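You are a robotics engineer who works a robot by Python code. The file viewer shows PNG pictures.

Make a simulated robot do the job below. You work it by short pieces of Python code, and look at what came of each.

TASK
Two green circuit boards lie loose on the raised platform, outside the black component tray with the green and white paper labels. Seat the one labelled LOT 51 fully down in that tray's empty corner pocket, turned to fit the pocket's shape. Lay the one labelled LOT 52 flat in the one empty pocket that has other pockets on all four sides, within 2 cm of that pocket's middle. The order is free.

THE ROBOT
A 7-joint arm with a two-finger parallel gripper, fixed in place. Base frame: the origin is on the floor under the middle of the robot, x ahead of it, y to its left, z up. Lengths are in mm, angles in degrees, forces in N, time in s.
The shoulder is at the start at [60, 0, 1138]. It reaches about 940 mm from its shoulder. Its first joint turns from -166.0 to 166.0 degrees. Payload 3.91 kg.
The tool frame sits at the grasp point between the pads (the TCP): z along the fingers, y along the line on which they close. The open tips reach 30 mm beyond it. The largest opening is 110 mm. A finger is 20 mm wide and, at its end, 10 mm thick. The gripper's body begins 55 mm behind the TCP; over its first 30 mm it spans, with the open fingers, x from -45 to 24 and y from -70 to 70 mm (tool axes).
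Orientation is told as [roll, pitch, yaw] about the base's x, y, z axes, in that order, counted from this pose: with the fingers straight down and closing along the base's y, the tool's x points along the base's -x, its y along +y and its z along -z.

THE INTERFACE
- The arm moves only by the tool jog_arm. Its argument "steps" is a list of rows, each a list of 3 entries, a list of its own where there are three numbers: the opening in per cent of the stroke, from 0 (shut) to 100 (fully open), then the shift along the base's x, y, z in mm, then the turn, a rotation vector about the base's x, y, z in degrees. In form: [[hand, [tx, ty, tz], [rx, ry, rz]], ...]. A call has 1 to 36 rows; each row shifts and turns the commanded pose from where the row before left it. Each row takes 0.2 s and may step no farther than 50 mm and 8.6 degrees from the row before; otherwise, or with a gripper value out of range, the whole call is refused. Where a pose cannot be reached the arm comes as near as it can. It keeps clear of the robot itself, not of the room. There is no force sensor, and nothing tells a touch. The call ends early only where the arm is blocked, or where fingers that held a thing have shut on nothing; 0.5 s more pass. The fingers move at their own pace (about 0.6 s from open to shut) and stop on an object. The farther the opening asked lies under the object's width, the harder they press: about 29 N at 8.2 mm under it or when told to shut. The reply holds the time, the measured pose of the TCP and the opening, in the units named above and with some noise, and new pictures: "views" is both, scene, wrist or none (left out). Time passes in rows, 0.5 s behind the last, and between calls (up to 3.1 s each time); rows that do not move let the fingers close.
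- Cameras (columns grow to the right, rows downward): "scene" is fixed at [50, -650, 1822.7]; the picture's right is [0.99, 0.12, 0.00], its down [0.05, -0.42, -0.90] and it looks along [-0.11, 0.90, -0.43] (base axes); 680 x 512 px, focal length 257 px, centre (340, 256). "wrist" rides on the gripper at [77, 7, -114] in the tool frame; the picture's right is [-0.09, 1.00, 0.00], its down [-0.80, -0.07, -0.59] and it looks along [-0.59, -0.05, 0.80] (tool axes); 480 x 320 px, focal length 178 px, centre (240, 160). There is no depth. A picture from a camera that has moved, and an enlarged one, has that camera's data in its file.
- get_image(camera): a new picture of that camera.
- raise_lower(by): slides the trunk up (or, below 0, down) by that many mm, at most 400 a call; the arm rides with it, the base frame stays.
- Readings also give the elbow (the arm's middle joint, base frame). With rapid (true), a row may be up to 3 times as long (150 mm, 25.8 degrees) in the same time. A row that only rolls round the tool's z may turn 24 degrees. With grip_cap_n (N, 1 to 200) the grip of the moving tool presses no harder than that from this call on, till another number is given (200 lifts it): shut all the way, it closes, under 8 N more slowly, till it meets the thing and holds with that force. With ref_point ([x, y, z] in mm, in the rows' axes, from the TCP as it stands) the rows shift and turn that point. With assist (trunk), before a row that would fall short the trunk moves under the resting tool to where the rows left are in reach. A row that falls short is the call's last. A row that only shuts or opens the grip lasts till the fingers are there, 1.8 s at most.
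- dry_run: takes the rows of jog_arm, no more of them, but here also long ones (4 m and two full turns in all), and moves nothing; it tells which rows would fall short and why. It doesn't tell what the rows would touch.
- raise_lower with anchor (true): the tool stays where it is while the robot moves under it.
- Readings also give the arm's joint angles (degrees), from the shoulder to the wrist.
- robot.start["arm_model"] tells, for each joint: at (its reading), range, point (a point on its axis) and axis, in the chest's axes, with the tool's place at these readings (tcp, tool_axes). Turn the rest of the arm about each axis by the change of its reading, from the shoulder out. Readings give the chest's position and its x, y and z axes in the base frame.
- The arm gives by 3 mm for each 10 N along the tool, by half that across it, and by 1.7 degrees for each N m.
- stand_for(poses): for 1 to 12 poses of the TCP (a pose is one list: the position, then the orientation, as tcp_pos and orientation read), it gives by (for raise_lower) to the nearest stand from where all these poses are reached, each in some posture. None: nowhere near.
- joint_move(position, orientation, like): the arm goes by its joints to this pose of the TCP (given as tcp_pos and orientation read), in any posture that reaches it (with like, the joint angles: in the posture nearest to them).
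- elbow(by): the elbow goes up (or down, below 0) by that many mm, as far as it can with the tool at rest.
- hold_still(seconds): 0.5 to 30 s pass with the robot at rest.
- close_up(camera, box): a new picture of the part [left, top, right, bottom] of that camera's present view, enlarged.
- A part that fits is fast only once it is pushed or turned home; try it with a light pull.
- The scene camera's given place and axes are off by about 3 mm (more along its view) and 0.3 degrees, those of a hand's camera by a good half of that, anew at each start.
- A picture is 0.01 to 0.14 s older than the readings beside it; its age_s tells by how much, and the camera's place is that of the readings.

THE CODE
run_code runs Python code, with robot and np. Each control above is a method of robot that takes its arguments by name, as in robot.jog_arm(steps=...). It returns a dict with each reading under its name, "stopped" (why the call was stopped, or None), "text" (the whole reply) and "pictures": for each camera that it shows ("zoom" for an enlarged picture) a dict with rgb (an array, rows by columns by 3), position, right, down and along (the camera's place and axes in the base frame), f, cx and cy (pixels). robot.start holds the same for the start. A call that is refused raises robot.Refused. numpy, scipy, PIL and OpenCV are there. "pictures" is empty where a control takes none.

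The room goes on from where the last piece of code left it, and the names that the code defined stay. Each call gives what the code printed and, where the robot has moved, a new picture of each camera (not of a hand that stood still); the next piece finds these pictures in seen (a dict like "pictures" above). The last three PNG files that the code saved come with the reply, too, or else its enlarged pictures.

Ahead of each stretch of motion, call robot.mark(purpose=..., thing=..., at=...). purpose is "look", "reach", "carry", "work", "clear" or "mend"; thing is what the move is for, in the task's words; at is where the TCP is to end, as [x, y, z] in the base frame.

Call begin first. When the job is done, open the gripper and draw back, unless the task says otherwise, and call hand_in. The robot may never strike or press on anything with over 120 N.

Request:
begin()

```text
The code runs in /workdir/runs/start0.
t: 0.0
tcp_pos: [285.3, 179.6, 1464.2]
orientation: [0.0, 0.0, 0.0]
width: 110.0
joint angles: [-16.6, -10.9, 16.5, 81.2, 3.3, 109.2, 33.9]
elbow: [20.0, 0.2, 1519.0]
trunk travel left (down, up): [-583.0, 27.0]
chest position: [-0.0, -0.1, 1138.5]
chest axes: [[1.0, -0.0002, 0.0], [0.0002, 1.0, -0.0001], [0.0, 0.0001, 1.0]]
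at 0 s; pictures: scene, wrist
```

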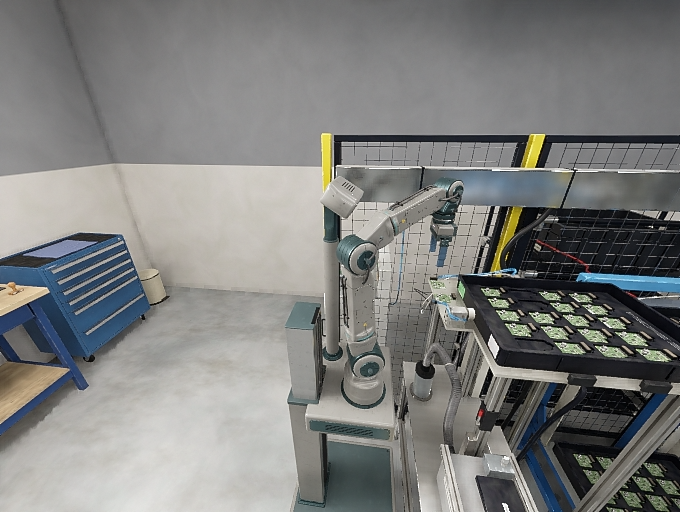

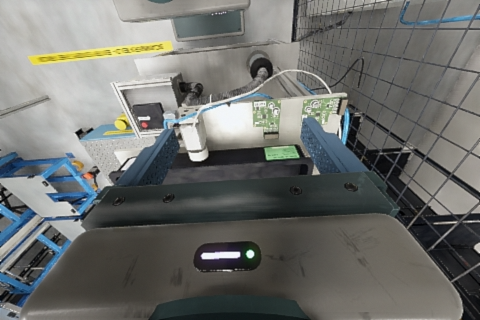

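```python
from PIL import Image
import cv2
print(robot.start.keys())
print(robot.start['arm_model'])
for k,v in robot.start['pictures'].items():
    print(k,{a:b for a,b in v.items() if a!='rgb'})
r=robot.close_up(camera='scene',box=[420,240,680,400])
z1=r['pictures']['zoom']
print({a:b for a,b in z1.items() if a!='rgb'}, z1['rgb'].shape)
r=robot.close_up(camera='scene',box=[420,260,520,340])
z2=r['pictures']['zoom']
r=robot.close_up(camera='wrist',box=[240,85,360,165])
z3=r['pictures']['zoom']
```

```text
dict_keys(['stopped', 'text', 't', 'tcp_pos', 'orientation', 'width', 'joint angles', 'elbow', 'trunk travel left (down, up)', 'chest position', 'chest axes', 'pictures', 'arm_model'])
{'at': [-16.64, -10.88, 16.46, 81.19, 3.26, 109.22, 33.91], 'range': [[-164.0, 164.0], [-84.0, 118.0], [-147.0, 147.0], [2.0, 147.0], [-164.0, 164.0], [-115.0, 115.0], [-172.0, 172.0]], 'point': [[60.0, -0.1, -159.9], [60.0, -0.1, 0.1], [39.4, -6.3, 112.0], [22.3, -0.3, 380.1], [98.6, 53.6, 452.6], [285.2, 178.9, 531.0], [285.1, 178.9, 461.0]], 'axis': [[0.0, 0.0001, -1.0], [-0.2864, 0.9581, 0.0001], [-0.1808, -0.0542, 0.982], [-0.5413, 0.8391, -0.0534], [0.7838, 0.5265, 0.3293], [-0.5577, 0.83, 0.0003], [0.0, 0.0004, -1.0]], 'slides': [False, False, False, False, False, False, False], 'tcp': [285.1, 178.9, 326.0], 'tool_axes': [[-1.0, 0.0002, 0.0], [0.0002, 1.0, 0.0004], [0.0, 0.0004, -1.0]]}
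scene {'position': array([  50. , -650. , 1822.7]), 'right': array([0.9926, 0.1215, 0.    ]), 'down': array([ 0.0519, -0.4241, -0.9041]), 'along': array([-0.1098,  0.8974, -0.4273]), 'f': 256.8, 'cx': 340.0, 'cy': 256.0, 'age_s': 0.04}
wrist {'position': array([ 207.5,  187.4, 1579.2]), 'right': array([0.0887, 0.9961, 0.0021]), 'down': array([ 0.8002, -0.0726,  0.5954]), 'along': array([ 0.5932, -0.0511, -0.8034]), 'f': 178.2, 'cx': 240.0, 'cy': 160.0, 'age_s': 0.024}
{'position': array([  50. , -650. , 1822.7]), 'right': array([0.9926, 0.1215, 0.    ]), 'down': array([ 0.0519, -0.4241, -0.9041]), 'along': array([-0.1098,  0.8974, -0.4273]), 'f': 671.7, 'cx': -209.2, 'cy': 88.6, 'age_s': 0.04} (512, 680, 3)
at 0 s; pictures: 002_zoom.png, 003_zoom.png, 004_zoom.png
```

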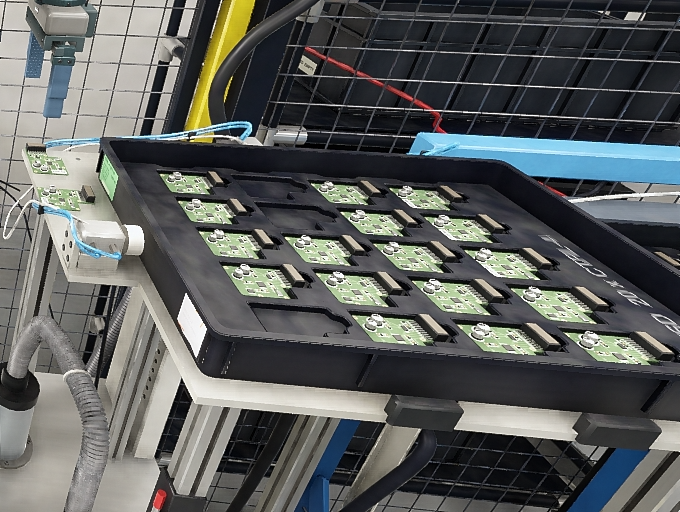

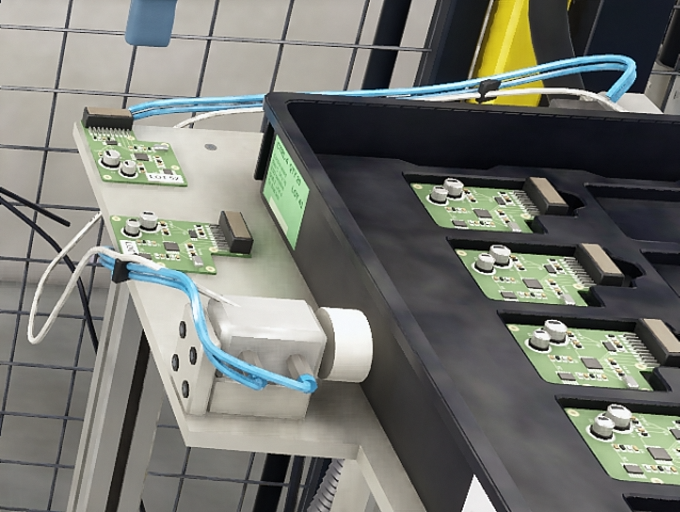

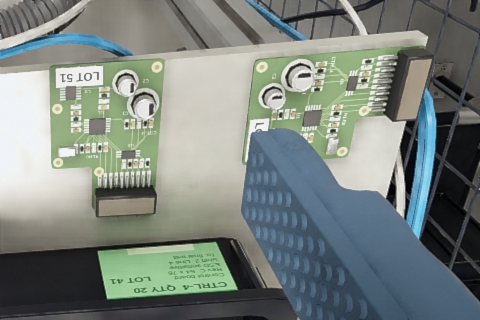

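```python
def zoom(cam,box,name=None,scale=1):
    p=robot.close_up(camera=cam,box=box)['pictures']['zoom']
    if name:
        im=Image.fromarray(p['rgb'])
        if scale!=1: im=im.resize((int(im.width*scale),int(im.height*scale)),Image.BICUBIC)
        im.save(name)
    return p
def ray(p,u,v):
    d=np.array(p['along'])+np.array(p['right'])*(u-p['cx'])/p['f']+np.array(p['down'])*(v-p['cy'])/p['f']
    return np.array(p['position'],float),d/np.linalg.norm(d)
def onz(p,u,v,z):
    o,d=ray(p,u,v); return o+d*(z-o[2])/d[2]
def proj(p,X):
    X=np.array(X,float)-p['position']
    a=X@p['along']
    return np.stack([p['cx']+p['f']*(X@p['right'])/a,p['cy']+p['f']*(X@p['down'])/a],-1)
def tri(obs):
    A=np.zeros((3,3));b=np.zeros(3);rs=[]
    for p,u,v in obs:
        o,d=ray(p,u,v);M=np.eye(3)-np.outer(d,d);A+=M;b+=M@o;rs.append((o,M))
    X=np.linalg.solve(A,b)
    return X,[float(np.linalg.norm(M@(X-o))) for o,M in rs]
np.set_printoptions(precision=2,suppress=True)
sA=zoom('scene',[425,270,465,310],'a.png',1.5)
wA=zoom('wrist',[245,92,293,140],'b.png',2)
wB=zoom('wrist',[295,88,355,136],'c.png',2)
for p in (sA,wA,wB): print({a:b for a,b in p.items() if a!='rgb'},p['rgb'].shape)
```

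```text
{'position': array([  50. , -650. , 1822.7]), 'right': array([0.99, 0.12, 0.  ]), 'down': array([ 0.05, -0.42, -0.9 ]), 'along': array([-0.11,  0.9 , -0.43]), 'f': 3287.5, 'cx': -1004.0, 'cy': -179.2, 'age_s': 0.04} (512, 680, 3)
{'position': array([ 207.5,  187.4, 1579.2]), 'right': array([0.09, 1.  , 0.  ]), 'down': array([ 0.8 , -0.07,  0.6 ]), 'along': array([ 0.59, -0.05, -0.8 ]), 'f': 1187.8, 'cx': 46.7, 'cy': 453.3, 'age_s': 0.024} (320, 480, 3)
{'position': array([ 207.5,  187.4, 1579.2]), 'right': array([0.09, 1.  , 0.  ]), 'down': array([ 0.8 , -0.07,  0.6 ]), 'along': array([ 0.59, -0.05, -0.8 ]), 'f': 1187.8, 'cx': -326.7, 'cy': 480.0, 'age_s': 0.024} (320, 480, 3)
at 0 s; pictures: a.png, b.png, c.png
```

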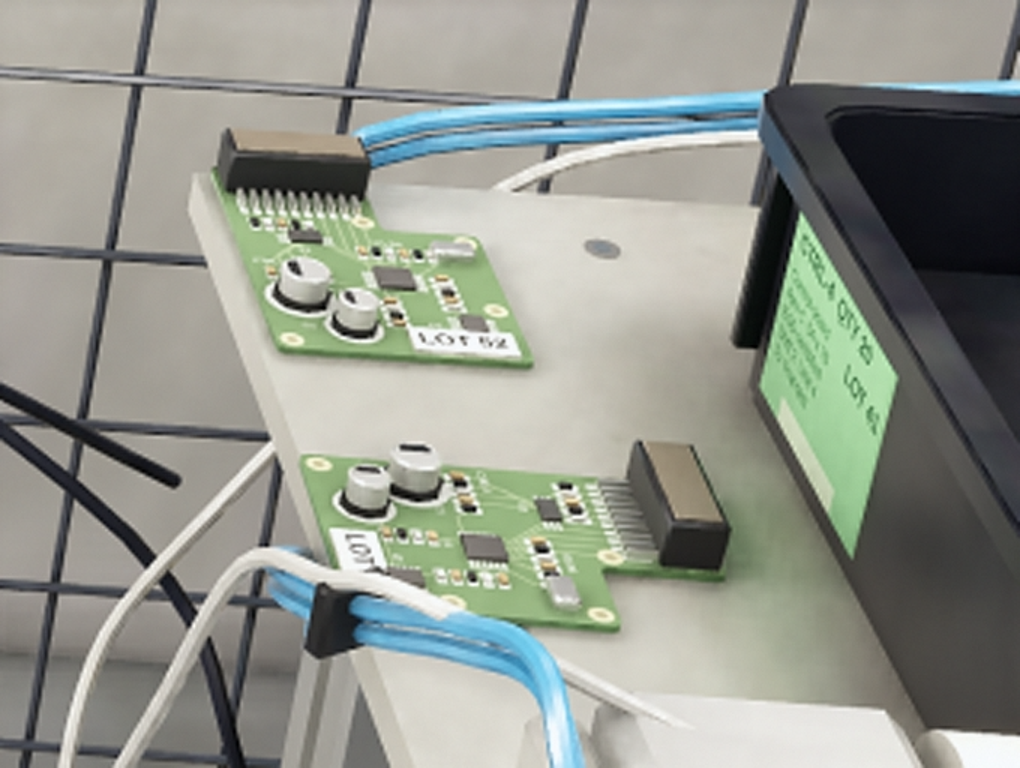

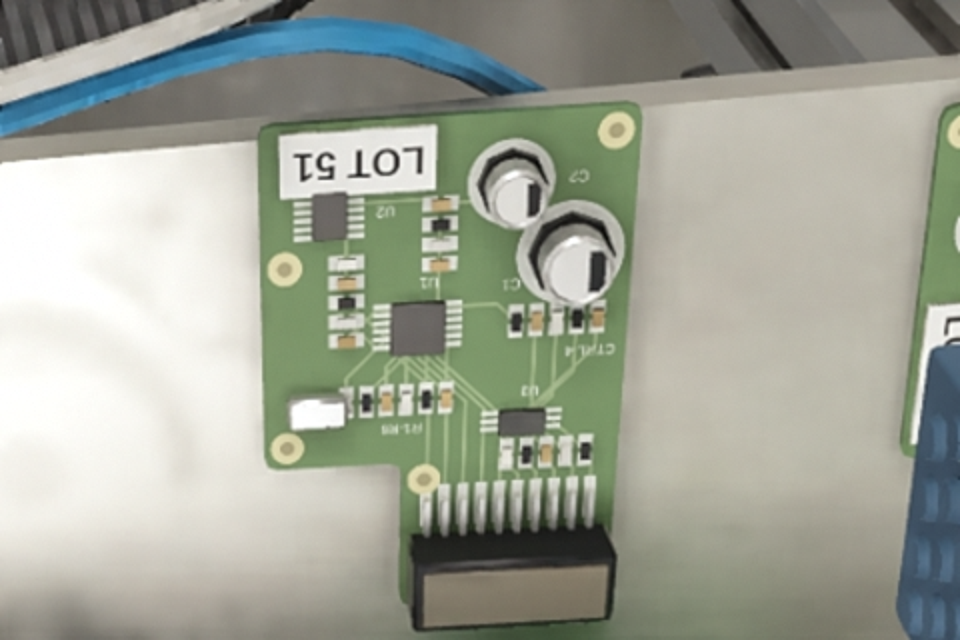

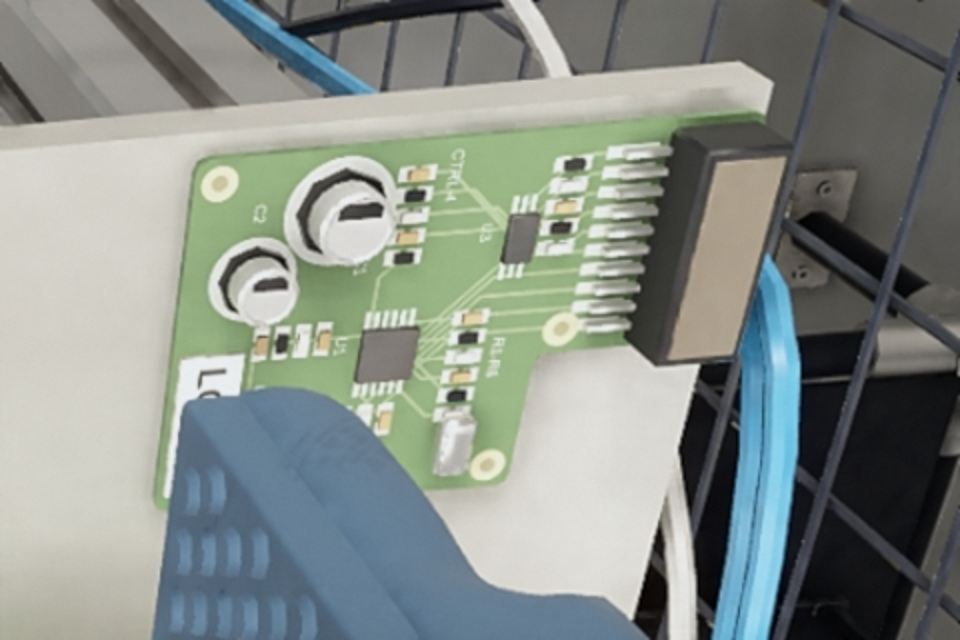

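```python
def T2(s,w,W): 
    X,e=tri([(sA,s[0]/1.5,s[1]/1.5),(W,w[0]/2,w[1]/2)]); return X,np.round(e,2)
pts51={'h1':((318,464),(617,130)),'h2':((452,602),(284,269)),'h3':((601,614),(287,448)),'h4':((611,556),(423,479)),
'ct_a':((644,443),(608,563)),'ct_b':((688,444),(605,617)),'ct_c':((722,518),(424,626)),'ct_d':((674,517),(425,573)),'cap1':((415,455),(580,273)),'cap2':((368,476),(518,203))}
pts52={'h1':((291,339),(219,183)),'h3':((464,244),(487,464)),'h4':((363,222),(560,329)),
'ct_a':((231,131),(716,161)),'ct_b':((234,131),(786,157)),'ct_c':((357,136),(735,357)),'ct_d':((364,160),(668,360))}
pts52['ct_a']=((238,153),(716,161))
for k,(s,w) in pts51.items(): print(51,k,*T2(s,w,wA))
for k,(s,w) in pts52.items(): print(52,k,*T2(s,w,wB))
sB=zoom('scene',[495,325,575,385],'a.png',1.5)
sC=zoom('scene',[495,285,575,345],'b.png',1.5)
wC=zoom('wrist',[255,135,305,168],'c.png',2)
```

```text
51 h1 [ 322.96  251.37 1247.31] [1.29 1.29]
51 h2 [ 339.03  204.1  1247.37] [1.22 1.22]
51 h3 [ 367.26  203.35 1247.55] [1.19 1.19]
51 h4 [ 374.25  223.85 1247.8 ] [1.12 1.12]
51 ct_a [ 385.62  250.56 1258.23] [1.04 1.04]
51 ct_b [ 394.29  250.29 1258.99] [1.27 1.27]
51 ct_c [ 393.2   222.52 1259.54] [1.15 1.15]
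51 ct_d [ 384.28  222.81 1258.84] [1.24 1.24]
51 cap1 [ 340.08  245.48 1254.94] [1.47 1.47]
51 cap2 [ 329.02  236.6  1254.79] [1.62 1.62]
52 h1 [ 327.13  299.86 1247.69] [1.3 1.3]
52 h3 [ 373.59  345.27 1247.91] [1.31 1.31]
52 h4 [ 352.96  351.6  1248.23] [1.21 1.21]
52 ct_a [ 326.49  362.91 1257.66] [1.27 1.27]
52 ct_b [ 326.9   371.87 1258.25] [0.96 0.96]
52 ct_c [ 354.29  371.58 1259.26] [1.38 1.38]
52 ct_d [ 354.34  362.93 1258.  ] [1.52 1.52]
at 0 s; pictures: a.png, b.png, c.png
```

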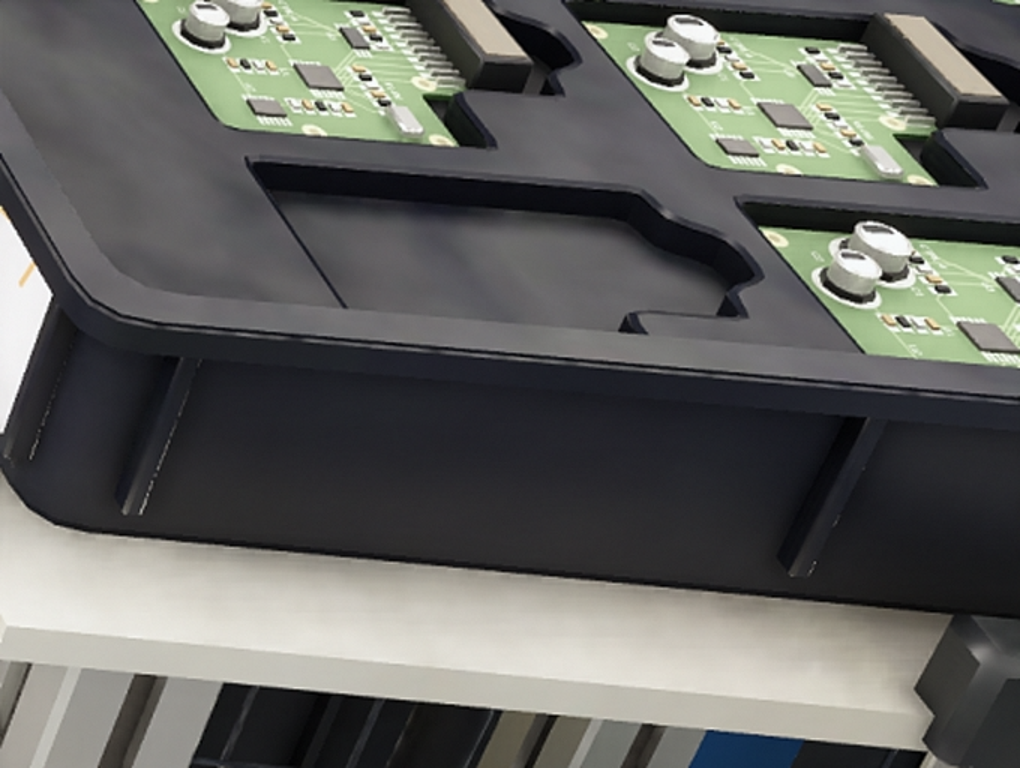

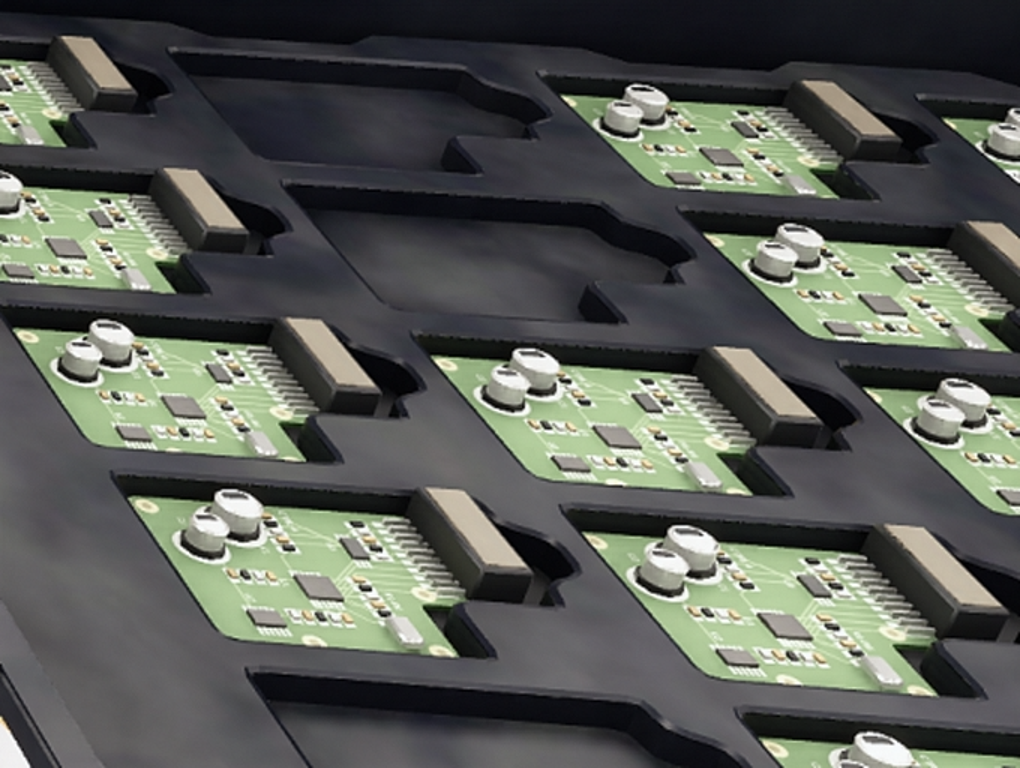

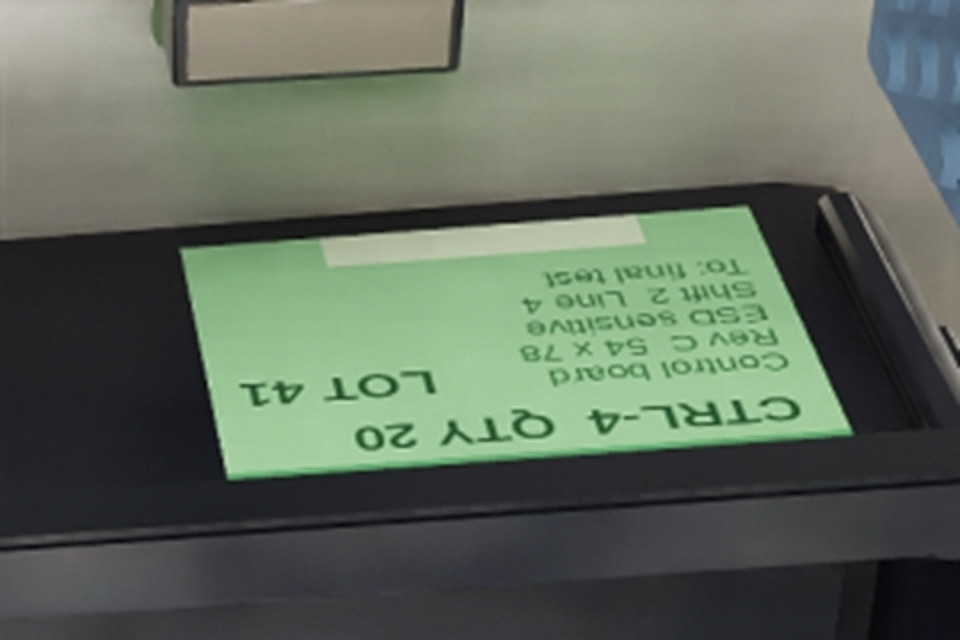

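```python
def rect(p,z,x0,x1,y0,y1,s=10,name=None,grid=10,gamma=1.0):
    xs=np.arange(x0,x1,1/s); ys=np.arange(y1,y0,-1/s)
    X,Y=np.meshgrid(xs,ys)
    uv=proj(p,np.stack([X,Y,np.full_like(X,z)],-1)).astype(np.float32)-0.5
    im=cv2.remap(p['rgb'],uv[...,0],uv[...,1],cv2.INTER_CUBIC)
    if gamma!=1: im=(255*(im/255.)**gamma).astype(np.uint8)
    im=np.ascontiguousarray(im)
    if grid:
        for x in np.arange(np.ceil(x0/grid)*grid,x1,grid):
            for y in np.arange(np.ceil(y0/grid)*grid,y1,grid):
                cv2.drawMarker(im,(int(round((x-x0)*s)),int(round((y1-y)*s))),(255,0,0),cv2.MARKER_CROSS,7,1)
            cv2.putText(im,'%d'%x,(int((x-x0)*s)-12,12),0,0.4,(255,255,0),1)
        for y in np.arange(np.ceil(y0/grid)*grid,y1,grid):
            cv2.putText(im,'%d'%y,(0,int((y1-y)*s)+4),0,0.4,(255,255,0),1)
    if name: Image.fromarray(im).save(name)
    return im
rect(wA,1247.5,310,410,190,265,10,'a.png')
rect(wB,1247.7,310,390,288,388,10,'b.png')
sG=zoom('scene',[415,215,475,275],'c.png',1.5)
```

```text
at 0 s; pictures: a.png, b.png, c.png
```

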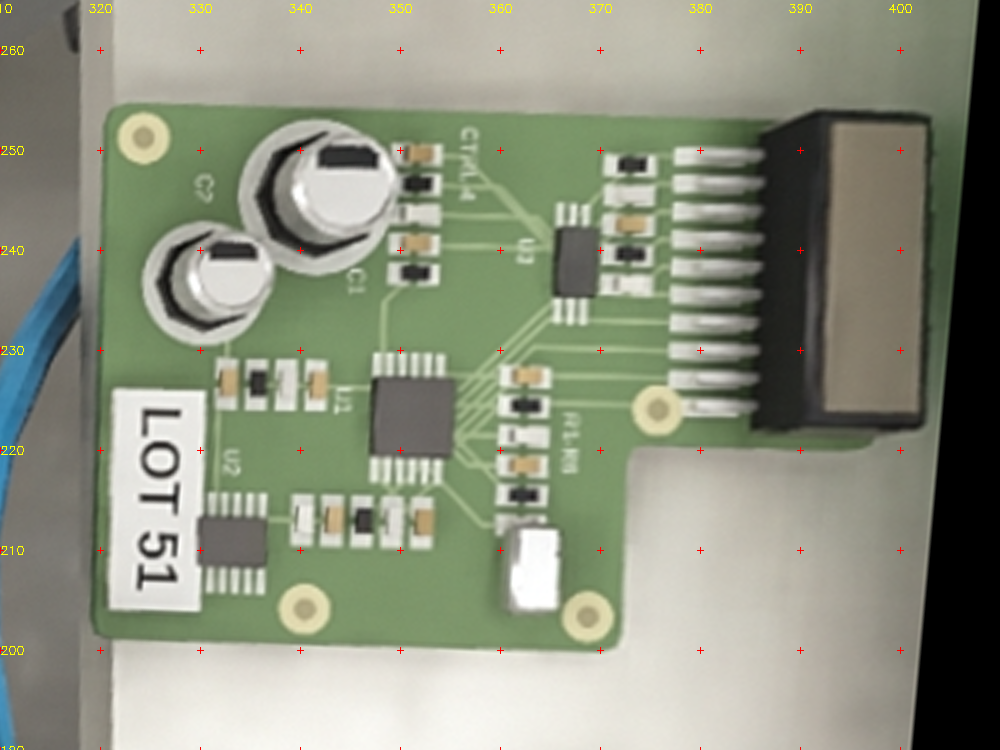

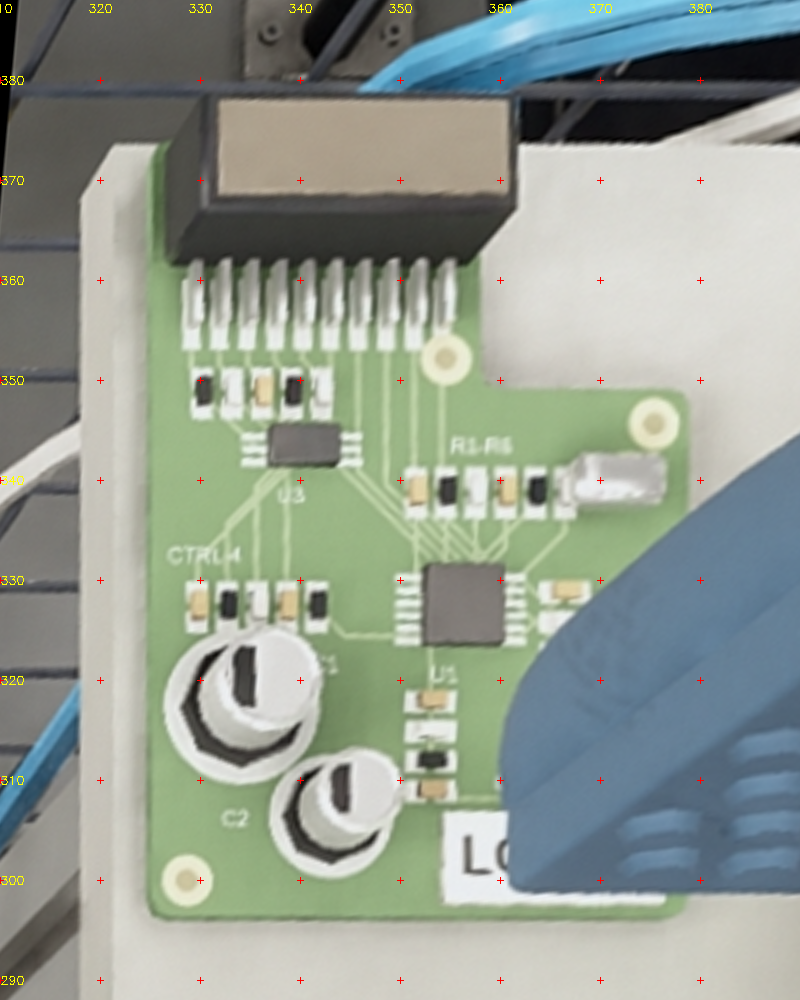

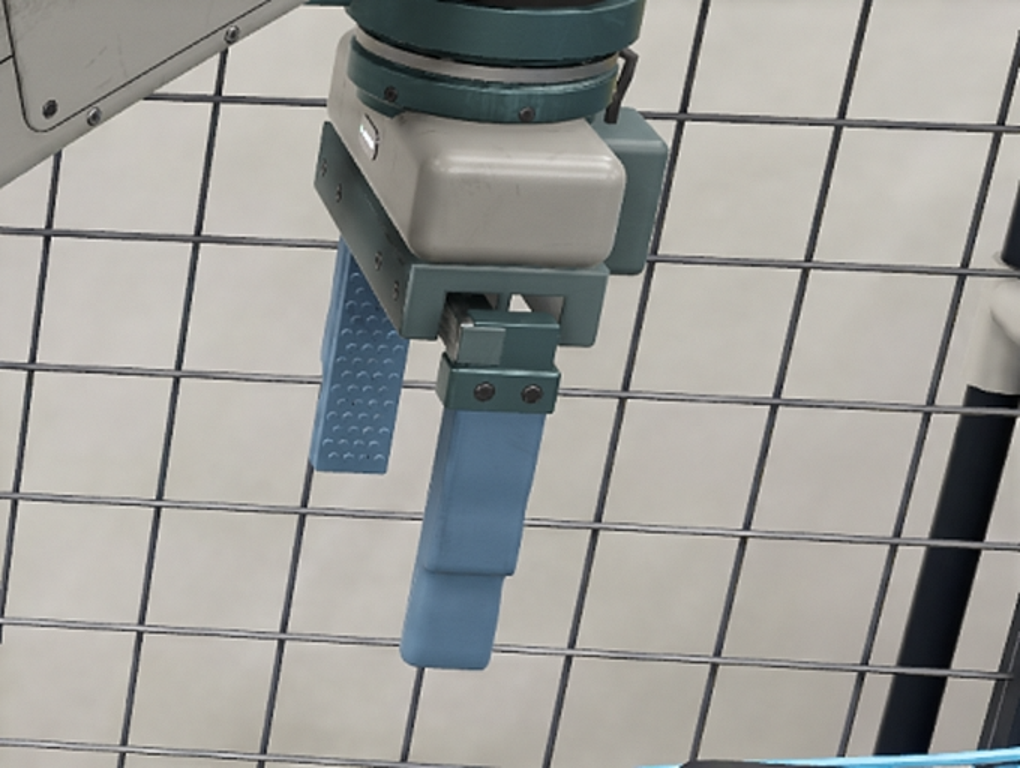

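```python
sD=zoom('scene',[498,318,551,358],'a.png',1.5)
sE=zoom('scene',[510,290,563,330],'b.png',1.5)
def gam(p,name,g=0.55,scale=1.5):
    im=Image.fromarray((255*(p['rgb']/255.)**g).astype(np.uint8)); im=im.resize((int(im.width*scale),int(im.height*scale)),Image.BICUBIC); im.save(name)
gam(sD,'a.png',0.6,2); gam(sE,'b.png',0.6,2)
rect(z1,1255,400,900,-100,400,2,'c.png',grid=50,gamma=0.6)
w0=robot.start['pictures']['wrist']; s0=robot.start['pictures']['scene']
print(onz(w0,295,40,0),onz(w0,295,40,150))
```

```text
[314.72 587.85   0.  ] [304.53 549.81 150.  ]
at 0 s; pictures: a.png, b.png, c.png
```

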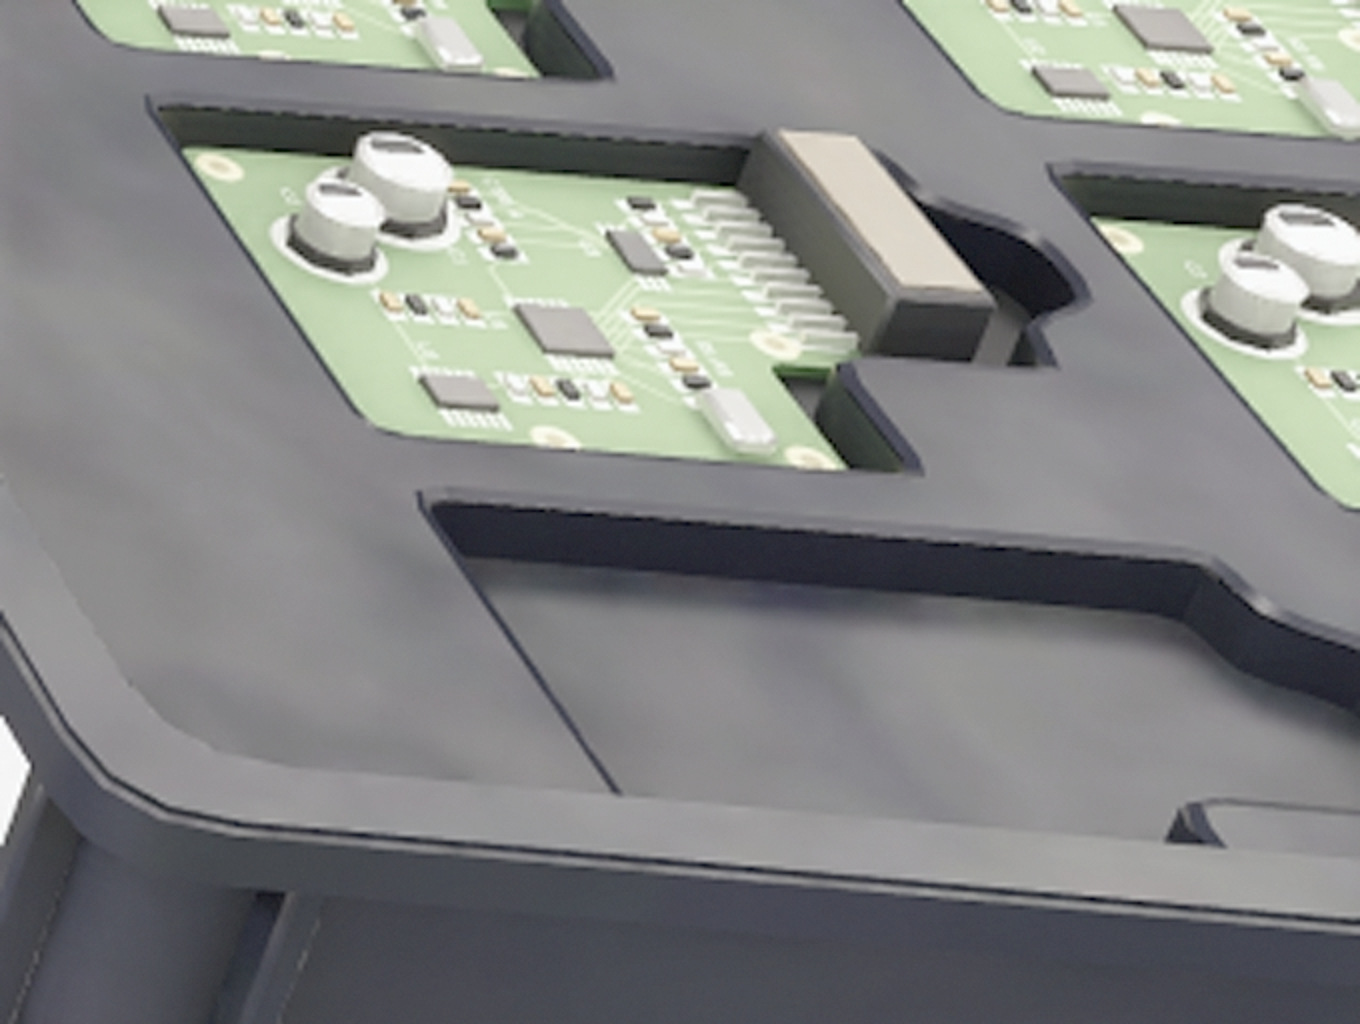

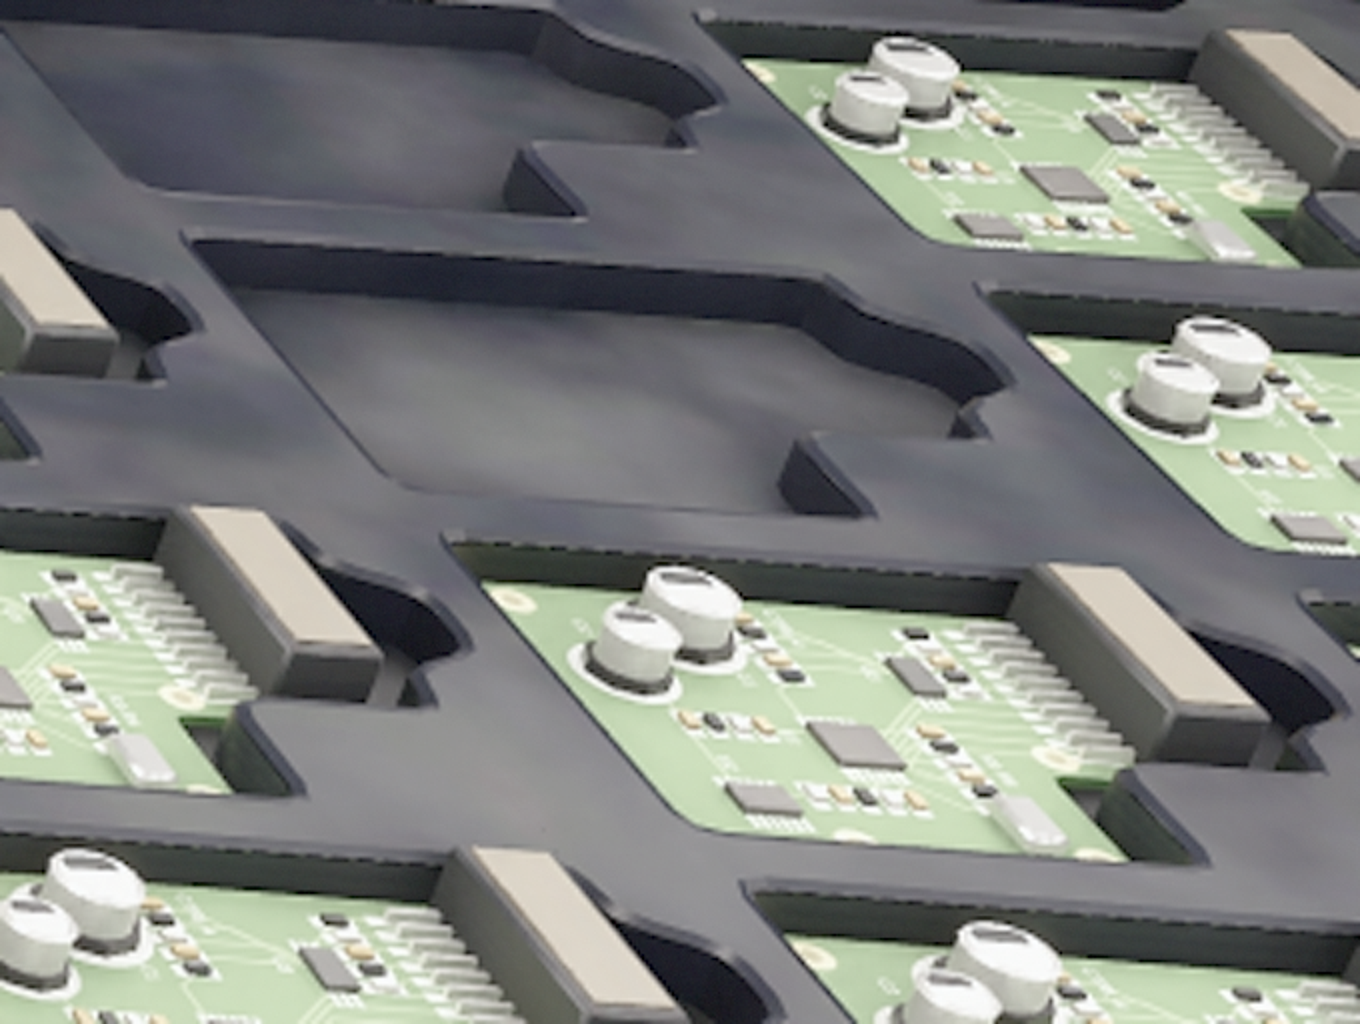

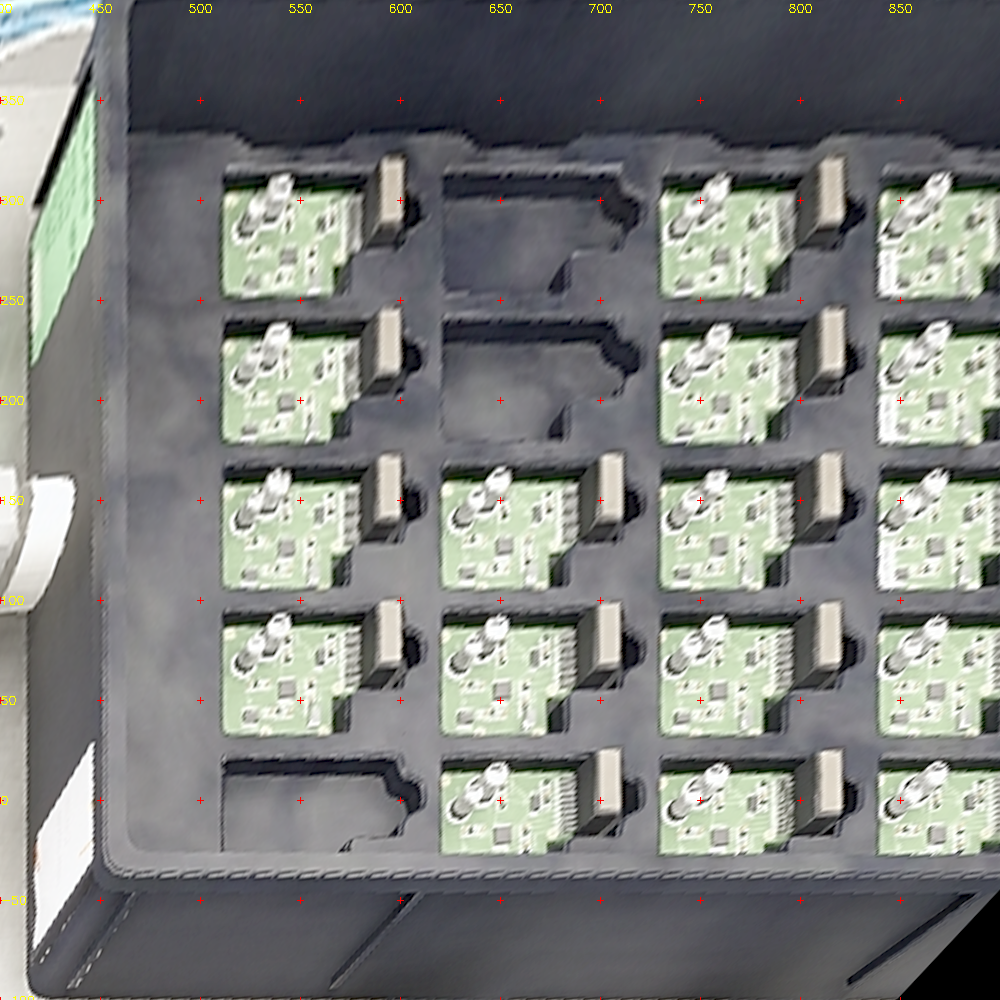

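```python
from scipy.optimize import least_squares
from scipy.spatial.transform import Rotation as Rot
def R2(a): a=np.radians(a); return np.array([[np.cos(a),-np.sin(a)],[np.sin(a),np.cos(a)]])
def ringc(p,X,r=3.6,s=20):
    # centre of yellow ring near X (3D guess) -> pixel
    X=np.array(X,float)
    for it in range(4):
        im=rect(p,X[2],X[0]-r,X[0]+r,X[1]-r,X[1]+r,s,grid=0).astype(float)
        n,m=im.shape[:2]; yy,xx=np.mgrid[:n,:m]; dx=xx/s-r; dy=r-yy/s
        rr=np.hypot(dx,dy); v=im[...,0]
        bg=np.median(v[(rr>3.0)&(rr<3.6)]); fg=np.percentile(v[rr<2.6],75)
        w=np.clip((v-bg)/(fg-bg),0,1); w=np.clip((w-0.25)*2,0,1)*(rr<3.1)
        X[0]+=(w*dx).sum()/w.sum(); X[1]+=(w*dy).sum()/w.sum()
    return X,proj(p,X)
H51=np.array([ringc(wA,[*h,1247.5])[0] for h in [(324.4,251.2),(340.5,204.1),(368.8,203.3),(375.8,224.0)]])
print(H51)
yaw51=-1.62
# board frame: origin at connector centre
ct=np.array([onz(wA,u/2,v/2,1259.3) for u,v in [(608,563),(605,617),(424,626),(425,573)]]); print(ct,ct.mean(0))
c51=ct.mean(0)[:2]
HB=(H51[:,:2]-c51)@R2(yaw51); print(HB)
CT=(ct[:,:2]-c51)@R2(yaw51); print(CT)
OUT=(np.array([(320.7,254.8),(319.1,201.4),(372.1,199.9),(372.7,220.6),(397.2,219.9),(398.1,252.6)])-c51)@R2(yaw51); print(OUT)
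obs=np.array([(218,166),(775,343),(812,460),(778,131),(857,135),(980,289),(900,286)])/2
def f(x):
    P=np.r_[np.c_[HB[[0,3,2]],np.zeros(3)],np.c_[CT,np.full(4,x[4])]]
    W=np.c_[P[:,:2]@R2(x[3]).T+x[:2],P[:,2]+x[2]]
    return (proj(sD,W)-obs).ravel()
o=least_squares(f,[590,70,1260,0,12]); print(o.x,o.fun)
```

```text
[[ 324.33  251.23 1247.5 ]
 [ 340.41  204.13 1247.5 ]
 [ 368.76  203.33 1247.5 ]
 [ 376.01  224.16 1247.5 ]]
[[ 386.21  250.43 1259.3 ]
 [ 395.58  250.34 1259.3 ]
 [ 394.67  222.6  1259.3 ]
 [ 385.44  222.8  1259.3 ]] [ 390.47  236.54 1259.3 ]
[[-66.54  12.81]
 [-49.13 -33.81]
 [-20.76 -33.81]
 [-14.11 -12.79]]
[[ -4.65  13.76]
 [  4.71  13.94]
 [  4.59 -13.82]
 [ -4.65 -13.88]]
[[-70.26  16.28]
 [-70.35 -37.15]
 [-17.33 -37.15]
 [-17.32 -16.44]
 [  7.19 -16.45]
 [  7.17  16.27]]
[ 566.34   46.14 1273.36   -0.5    11.36] [ 0.11 -0.38  1.51  0.31 -0.39  0.54 -0.95 -0.04  0.15  0.77  0.61  0.3
 -1.03 -1.5 ]
at 0 s; pictures: none, as the robot has not moved
```

```python
def vert(p,top,bot,ztop):
    X=onz(p,*top,ztop)
    o=least_squares(lambda d: proj(p,X-[0,0,d[0]])-bot,[5]); return X,o.x,o.fun
print(vert(sE,(812/2,436/2),(780/2,484/2),1280))
print(vert(sD,(1213/2,557/2),(1180/2,620/2),1280))
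# rim: tray's front wall
print('bottom edge',onz(sB,300/1.5,548/1.5,1246),onz(sB,900/1.5,610/1.5,1246))
print('rib',vert(sB,(130/1.5,512/1.5),(188/1.5,358/1.5),1250))
rect(sB,1280,460,610,-80,30,7,'a.png',gamma=0.6)
rect(sE,1280,580,710,130,220,8,'b.png',gamma=0.6)
rect(sD,1280,475,600,-5,80,8,'c.png',gamma=0.6)
```

```text
(array([ 657.9 ,  162.37, 1280.  ]), array([8.73]), array([5.44, 2.23]))
(array([ 576.54,   -6.53, 1280.  ]), array([9.75]), array([2.15, 0.96]))
bottom edge [ 473.37  -90.11 1246.  ] [ 590.53  -91.75 1246.  ]
rib (array([ 438.8 ,  -88.34, 1250.  ]), array([-44.64]), array([0.42, 0.16]))
at 0 s; pictures: a.png, b.png, c.png
```

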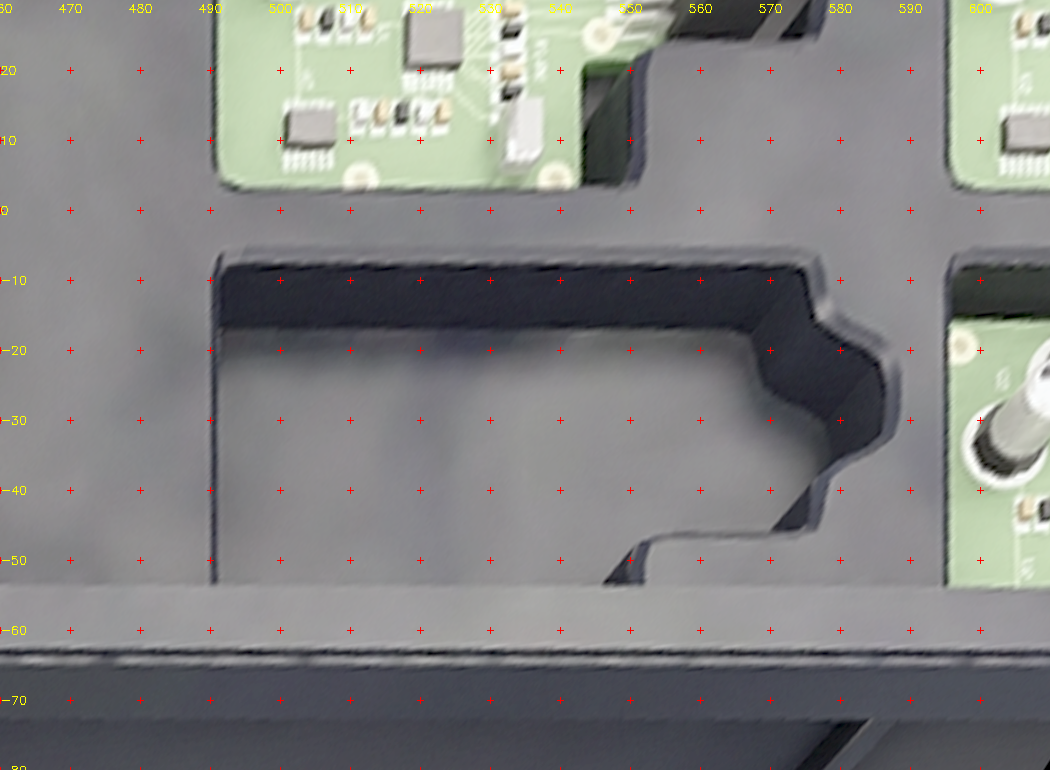

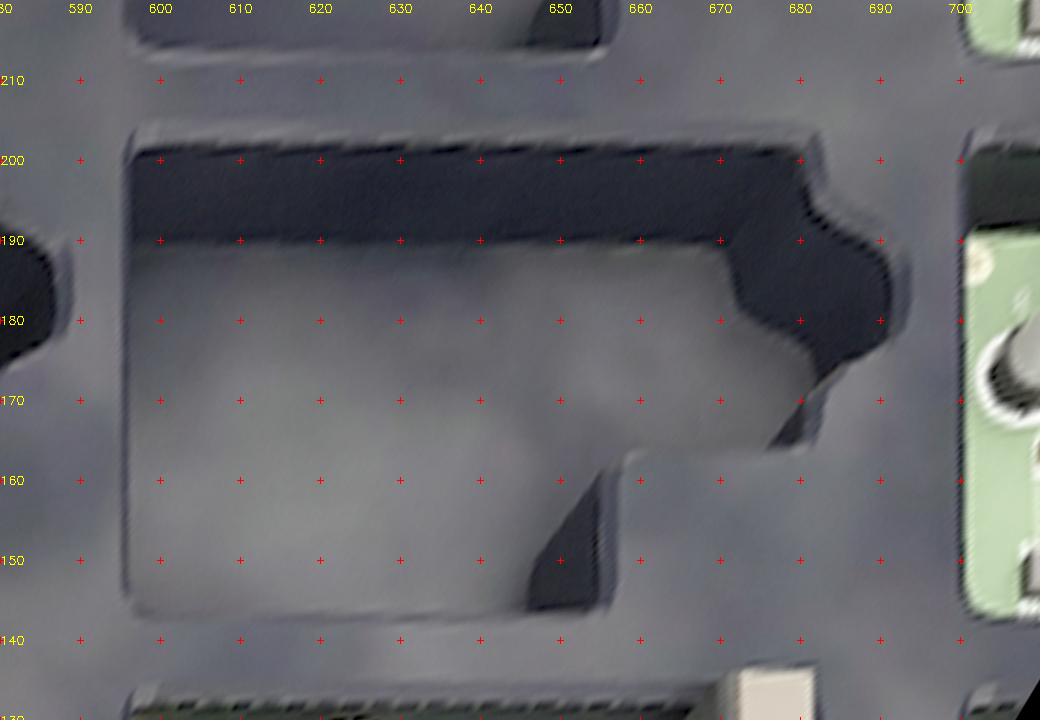

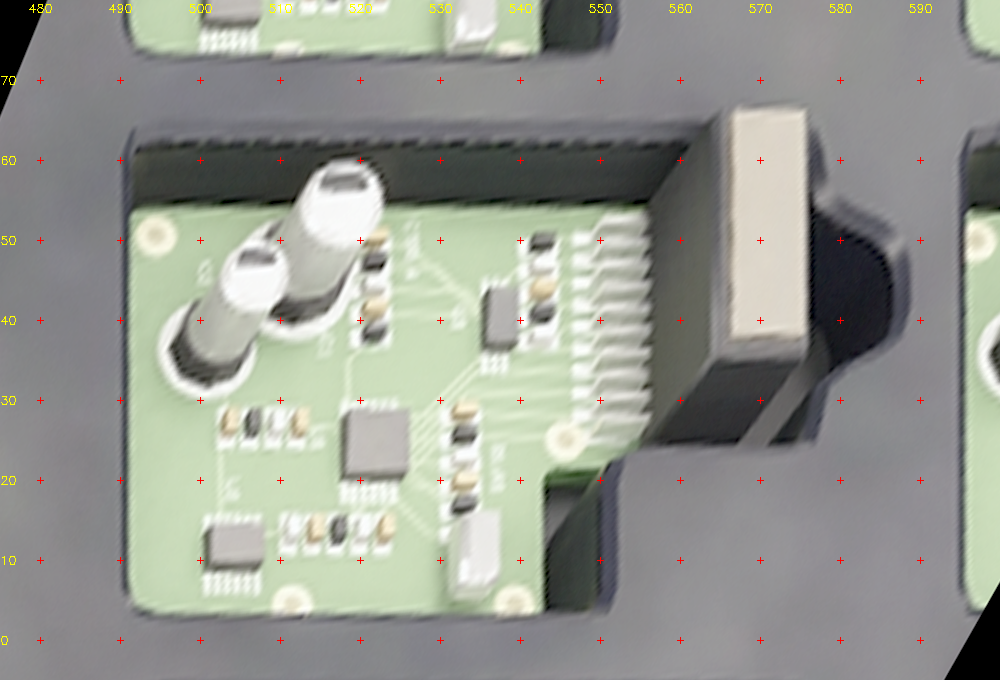

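```python
for z in (1298,1302,1306):
    print(z,'rim outer top wrist',onz(wC,480/2,518/2,z),' scene',onz(sA,900/1.5,285/1.5,z))
poses=[[390,236.5,1284,0,0,-1.6],[390,236.5,1370,0,0,-1.6],[566,-24,1370,0,0,0],[566,-24,1310,0,0,0],[341,367,1284,0,0,90],[341,367,1370,0,0,90],[671,186,1340,0,0,0],[671,186,1310,0,0,0]]
for p in poses: print(p,robot.stand_for(poses=[p])['text'])
print(robot.stand_for(poses=poses)['text'])
am=robot.start['arm_model']
def fk(q,chest=1138.5):
    Rm=np.eye(3); t=np.zeros(3); pts=[]
    for i in range(7):
        a=np.array(am['axis'][i]); p=np.array(am['point'][i])
        pts.append(Rm@p+t+[0,0,chest])
        Ri=Rot.from_rotvec(a/np.linalg.norm(a)*np.radians(q[i]-am['at'][i])).as_matrix()
        t=Rm@(p-Ri@p)+t; Rm=Rm@Ri
    return Rm@am['tcp']+t+[0,0,chest], Rm@np.array(am['tool_axes']).T, np.array(pts)
R0=np.diag([-1.,1,-1])
def Rtool(o): return Rot.from_euler('xyz',o,degrees=True).as_matrix()@R0
rg=np.array(am['range'])
def ik(pos,ori,q0,chest=1138.5):
    Rt=Rtool(ori)
    def f(q):
        p,Rm,_=fk(q,chest); return np.r_[p-pos,300*Rot.from_matrix(Rm@Rt.T).as_rotvec(),0.01*(q-q0)]
    o=least_squares(f,np.clip(q0,rg[:,0]+.1,rg[:,1]-.1),bounds=(rg[:,0],rg[:,1])); return o.x,np.linalg.norm(o.fun[:6])
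for ch in (1138.5,1165):
  q=np.array(am['at'])
  for p in poses+[[671,186,1340,0,-5,0],[671,186,1310,0,-5,0],[671,186,1340,0,-10,0],[671,186,1310,0,-10,0]]:
    q,e=ik(np.array(p[:3]),p[3:],q,ch); print(ch,p,q.round(0),round(e,1))
```

```text
1298 rim outer top wrist [ 426.73  248.02 1298.  ]  scene [ 427.35  251.95 1298.  ]
1302 rim outer top wrist [ 423.61  247.16 1302.  ]  scene [ 424.48  245.07 1302.  ]
1306 rim outer top wrist [ 420.49  246.29 1306.  ]  scene [ 421.6   238.19 1306.  ]
[390, 236.5, 1284, 0, 0, -1.6] by: 0.0
[390, 236.5, 1370, 0, 0, -1.6] by: 0.0
[566, -24, 1370, 0, 0, 0] by: 0.0
[566, -24, 1310, 0, 0, 0] by: 0.0
[341, 367, 1284, 0, 0, 90] by: 0.0
[341, 367, 1370, 0, 0, 90] by: 0.0
[671, 186, 1340, 0, 0, 0] by: None
[671, 186, 1310, 0, 0, 0] by: None
by: None
1138.5 [390, 236.5, 1284, 0, 0, -1.6] [-19.   3.  18.  98.  -1.  79.  38.] 0.0
1138.5 [390, 236.5, 1370, 0, 0, -1.6] [-19.   3.  18.  83.  -1.  94.  38.] 0.0
1138.5 [566, -24, 1370, 0, 0, 0] [ 8. 20.  9. 61. -3. 99. -1.] 0.0
1138.5 [566, -24, 1310, 0, 0, 0] [ 9. 19.  9. 73. -3. 88. -1.] 0.0
1138.5 [341, 367, 1284, 0, 0, 90] [-21.  14.  38.  87.  -8.  82. -30.] 0.0
1138.5 [341, 367, 1370, 0, 0, 90] [-23.  15.  39.  72.  -9.  96. -30.] 0.0
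1138.5 [671, 186, 1340, 0, 0, 0] [-15.  52.  19.  12. -17. 115.  19.] 20.0
1138.5 [671, 186, 1310, 0, 0, 0] [-15.  54.  19.  12. -17. 114.  19.] 6.4
1138.5 [671, 186, 1340, 0, -5, 0] [-15.  51.  19.  12. -18. 112.  19.] 7.2
1138.5 [671, 186, 1310, 0, -5, 0] [-12.  46.  20.  28. -17. 102.  21.] 0.0
1138.5 [671, 186, 1340, 0, -10, 0] [-13.  44.  19.  28. -18. 100.  21.] 0.0
1138.5 [671, 186, 1310, 0, -10, 0] [-10.  40.  20.  41. -17.  92.  23.] 0.0
1165 [390, 236.5, 1284, 0, 0, -1.6] [-19.   3.  18. 102.  -1.  75.  38.] 0.0
1165 [390, 236.5, 1370, 0, 0, -1.6] [-19.   3.  18.  88.  -1.  89.  38.] 0.0
1165 [566, -24, 1370, 0, 0, 0] [ 8. 19.  8. 67. -3. 94. -1.] 0.0
1165 [566, -24, 1310, 0, 0, 0] [ 8. 18.  8. 78. -2. 84. -1.] 0.0
1165 [341, 367, 1284, 0, 0, 90] [-22.  14.  38.  91.  -9.  78. -30.] 0.0
1165 [341, 367, 1370, 0, 0, 90] [-23.  14.  38.  77.  -9.  92. -30.] 0.0
1165 [671, 186, 1340, 0, 0, 0] [-15.  54.  20.  12. -18. 114.  19.] 8.0
1165 [671, 186, 1310, 0, 0, 0] [-12.  50.  21.  26. -17. 106.  21.] 0.0
1165 [671, 186, 1340, 0, -5, 0] [-12.  47.  21.  26. -18. 104.  21.] 0.0
1165 [671, 186, 1310, 0, -5, 0] [-10.  43.  21.  39. -17.  95.  23.] 0.0
1165 [671, 186, 1340, 0, -10, 0] [-10.  40.  21.  40. -18.  93.  23.] 0.0
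1165 [671, 186, 1310, 0, -10, 0] [ -8.  38.  21.  48. -17.  86.  24.] 0.0
at 0 s; pictures: scene, wrist
```

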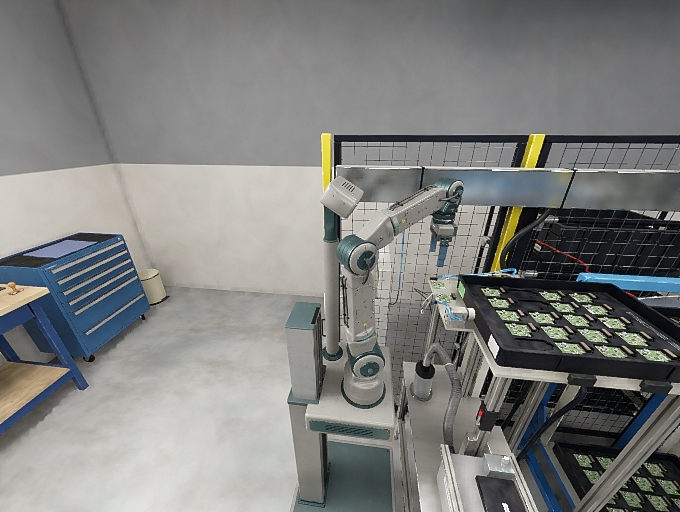

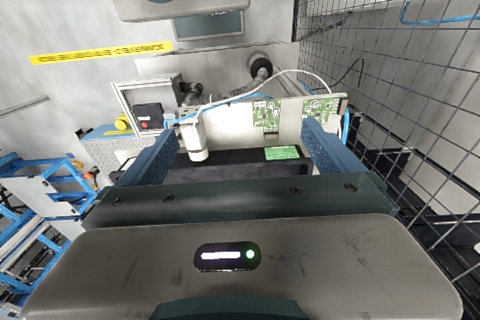

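```python
fL=zoom('wrist',[145,118,199,154],'a.png',2)
fR=zoom('wrist',[285,106,339,142],'b.png',2)
tcp=np.array(robot.start['tcp_pos'])
print(fL['position'],fR['position'])
for p,sy in ((fL,-1),(fR,1)):
    for dx in (-10,10): print(sy,dx,2*proj(p,tcp+[dx,55*sy,-30]), 2*proj(p,tcp+[dx,65*sy,-30]))
wD=zoom('wrist',[150,50,350,183],'c.png',2)
```

```text
[ 207.5  187.4 1579.2] [ 207.5  187.4 1579.2]
-1 -10 [562.84 201.5 ] [369.76 217.57]
-1 10 [673.31 534.25] [493.2  548.23]
1 -10 [282.39 231.1 ] [491.15 213.72]
1 10 [238.92 588.23] [432.6 573.2]
at 0 s; pictures: a.png, b.png, c.png
```

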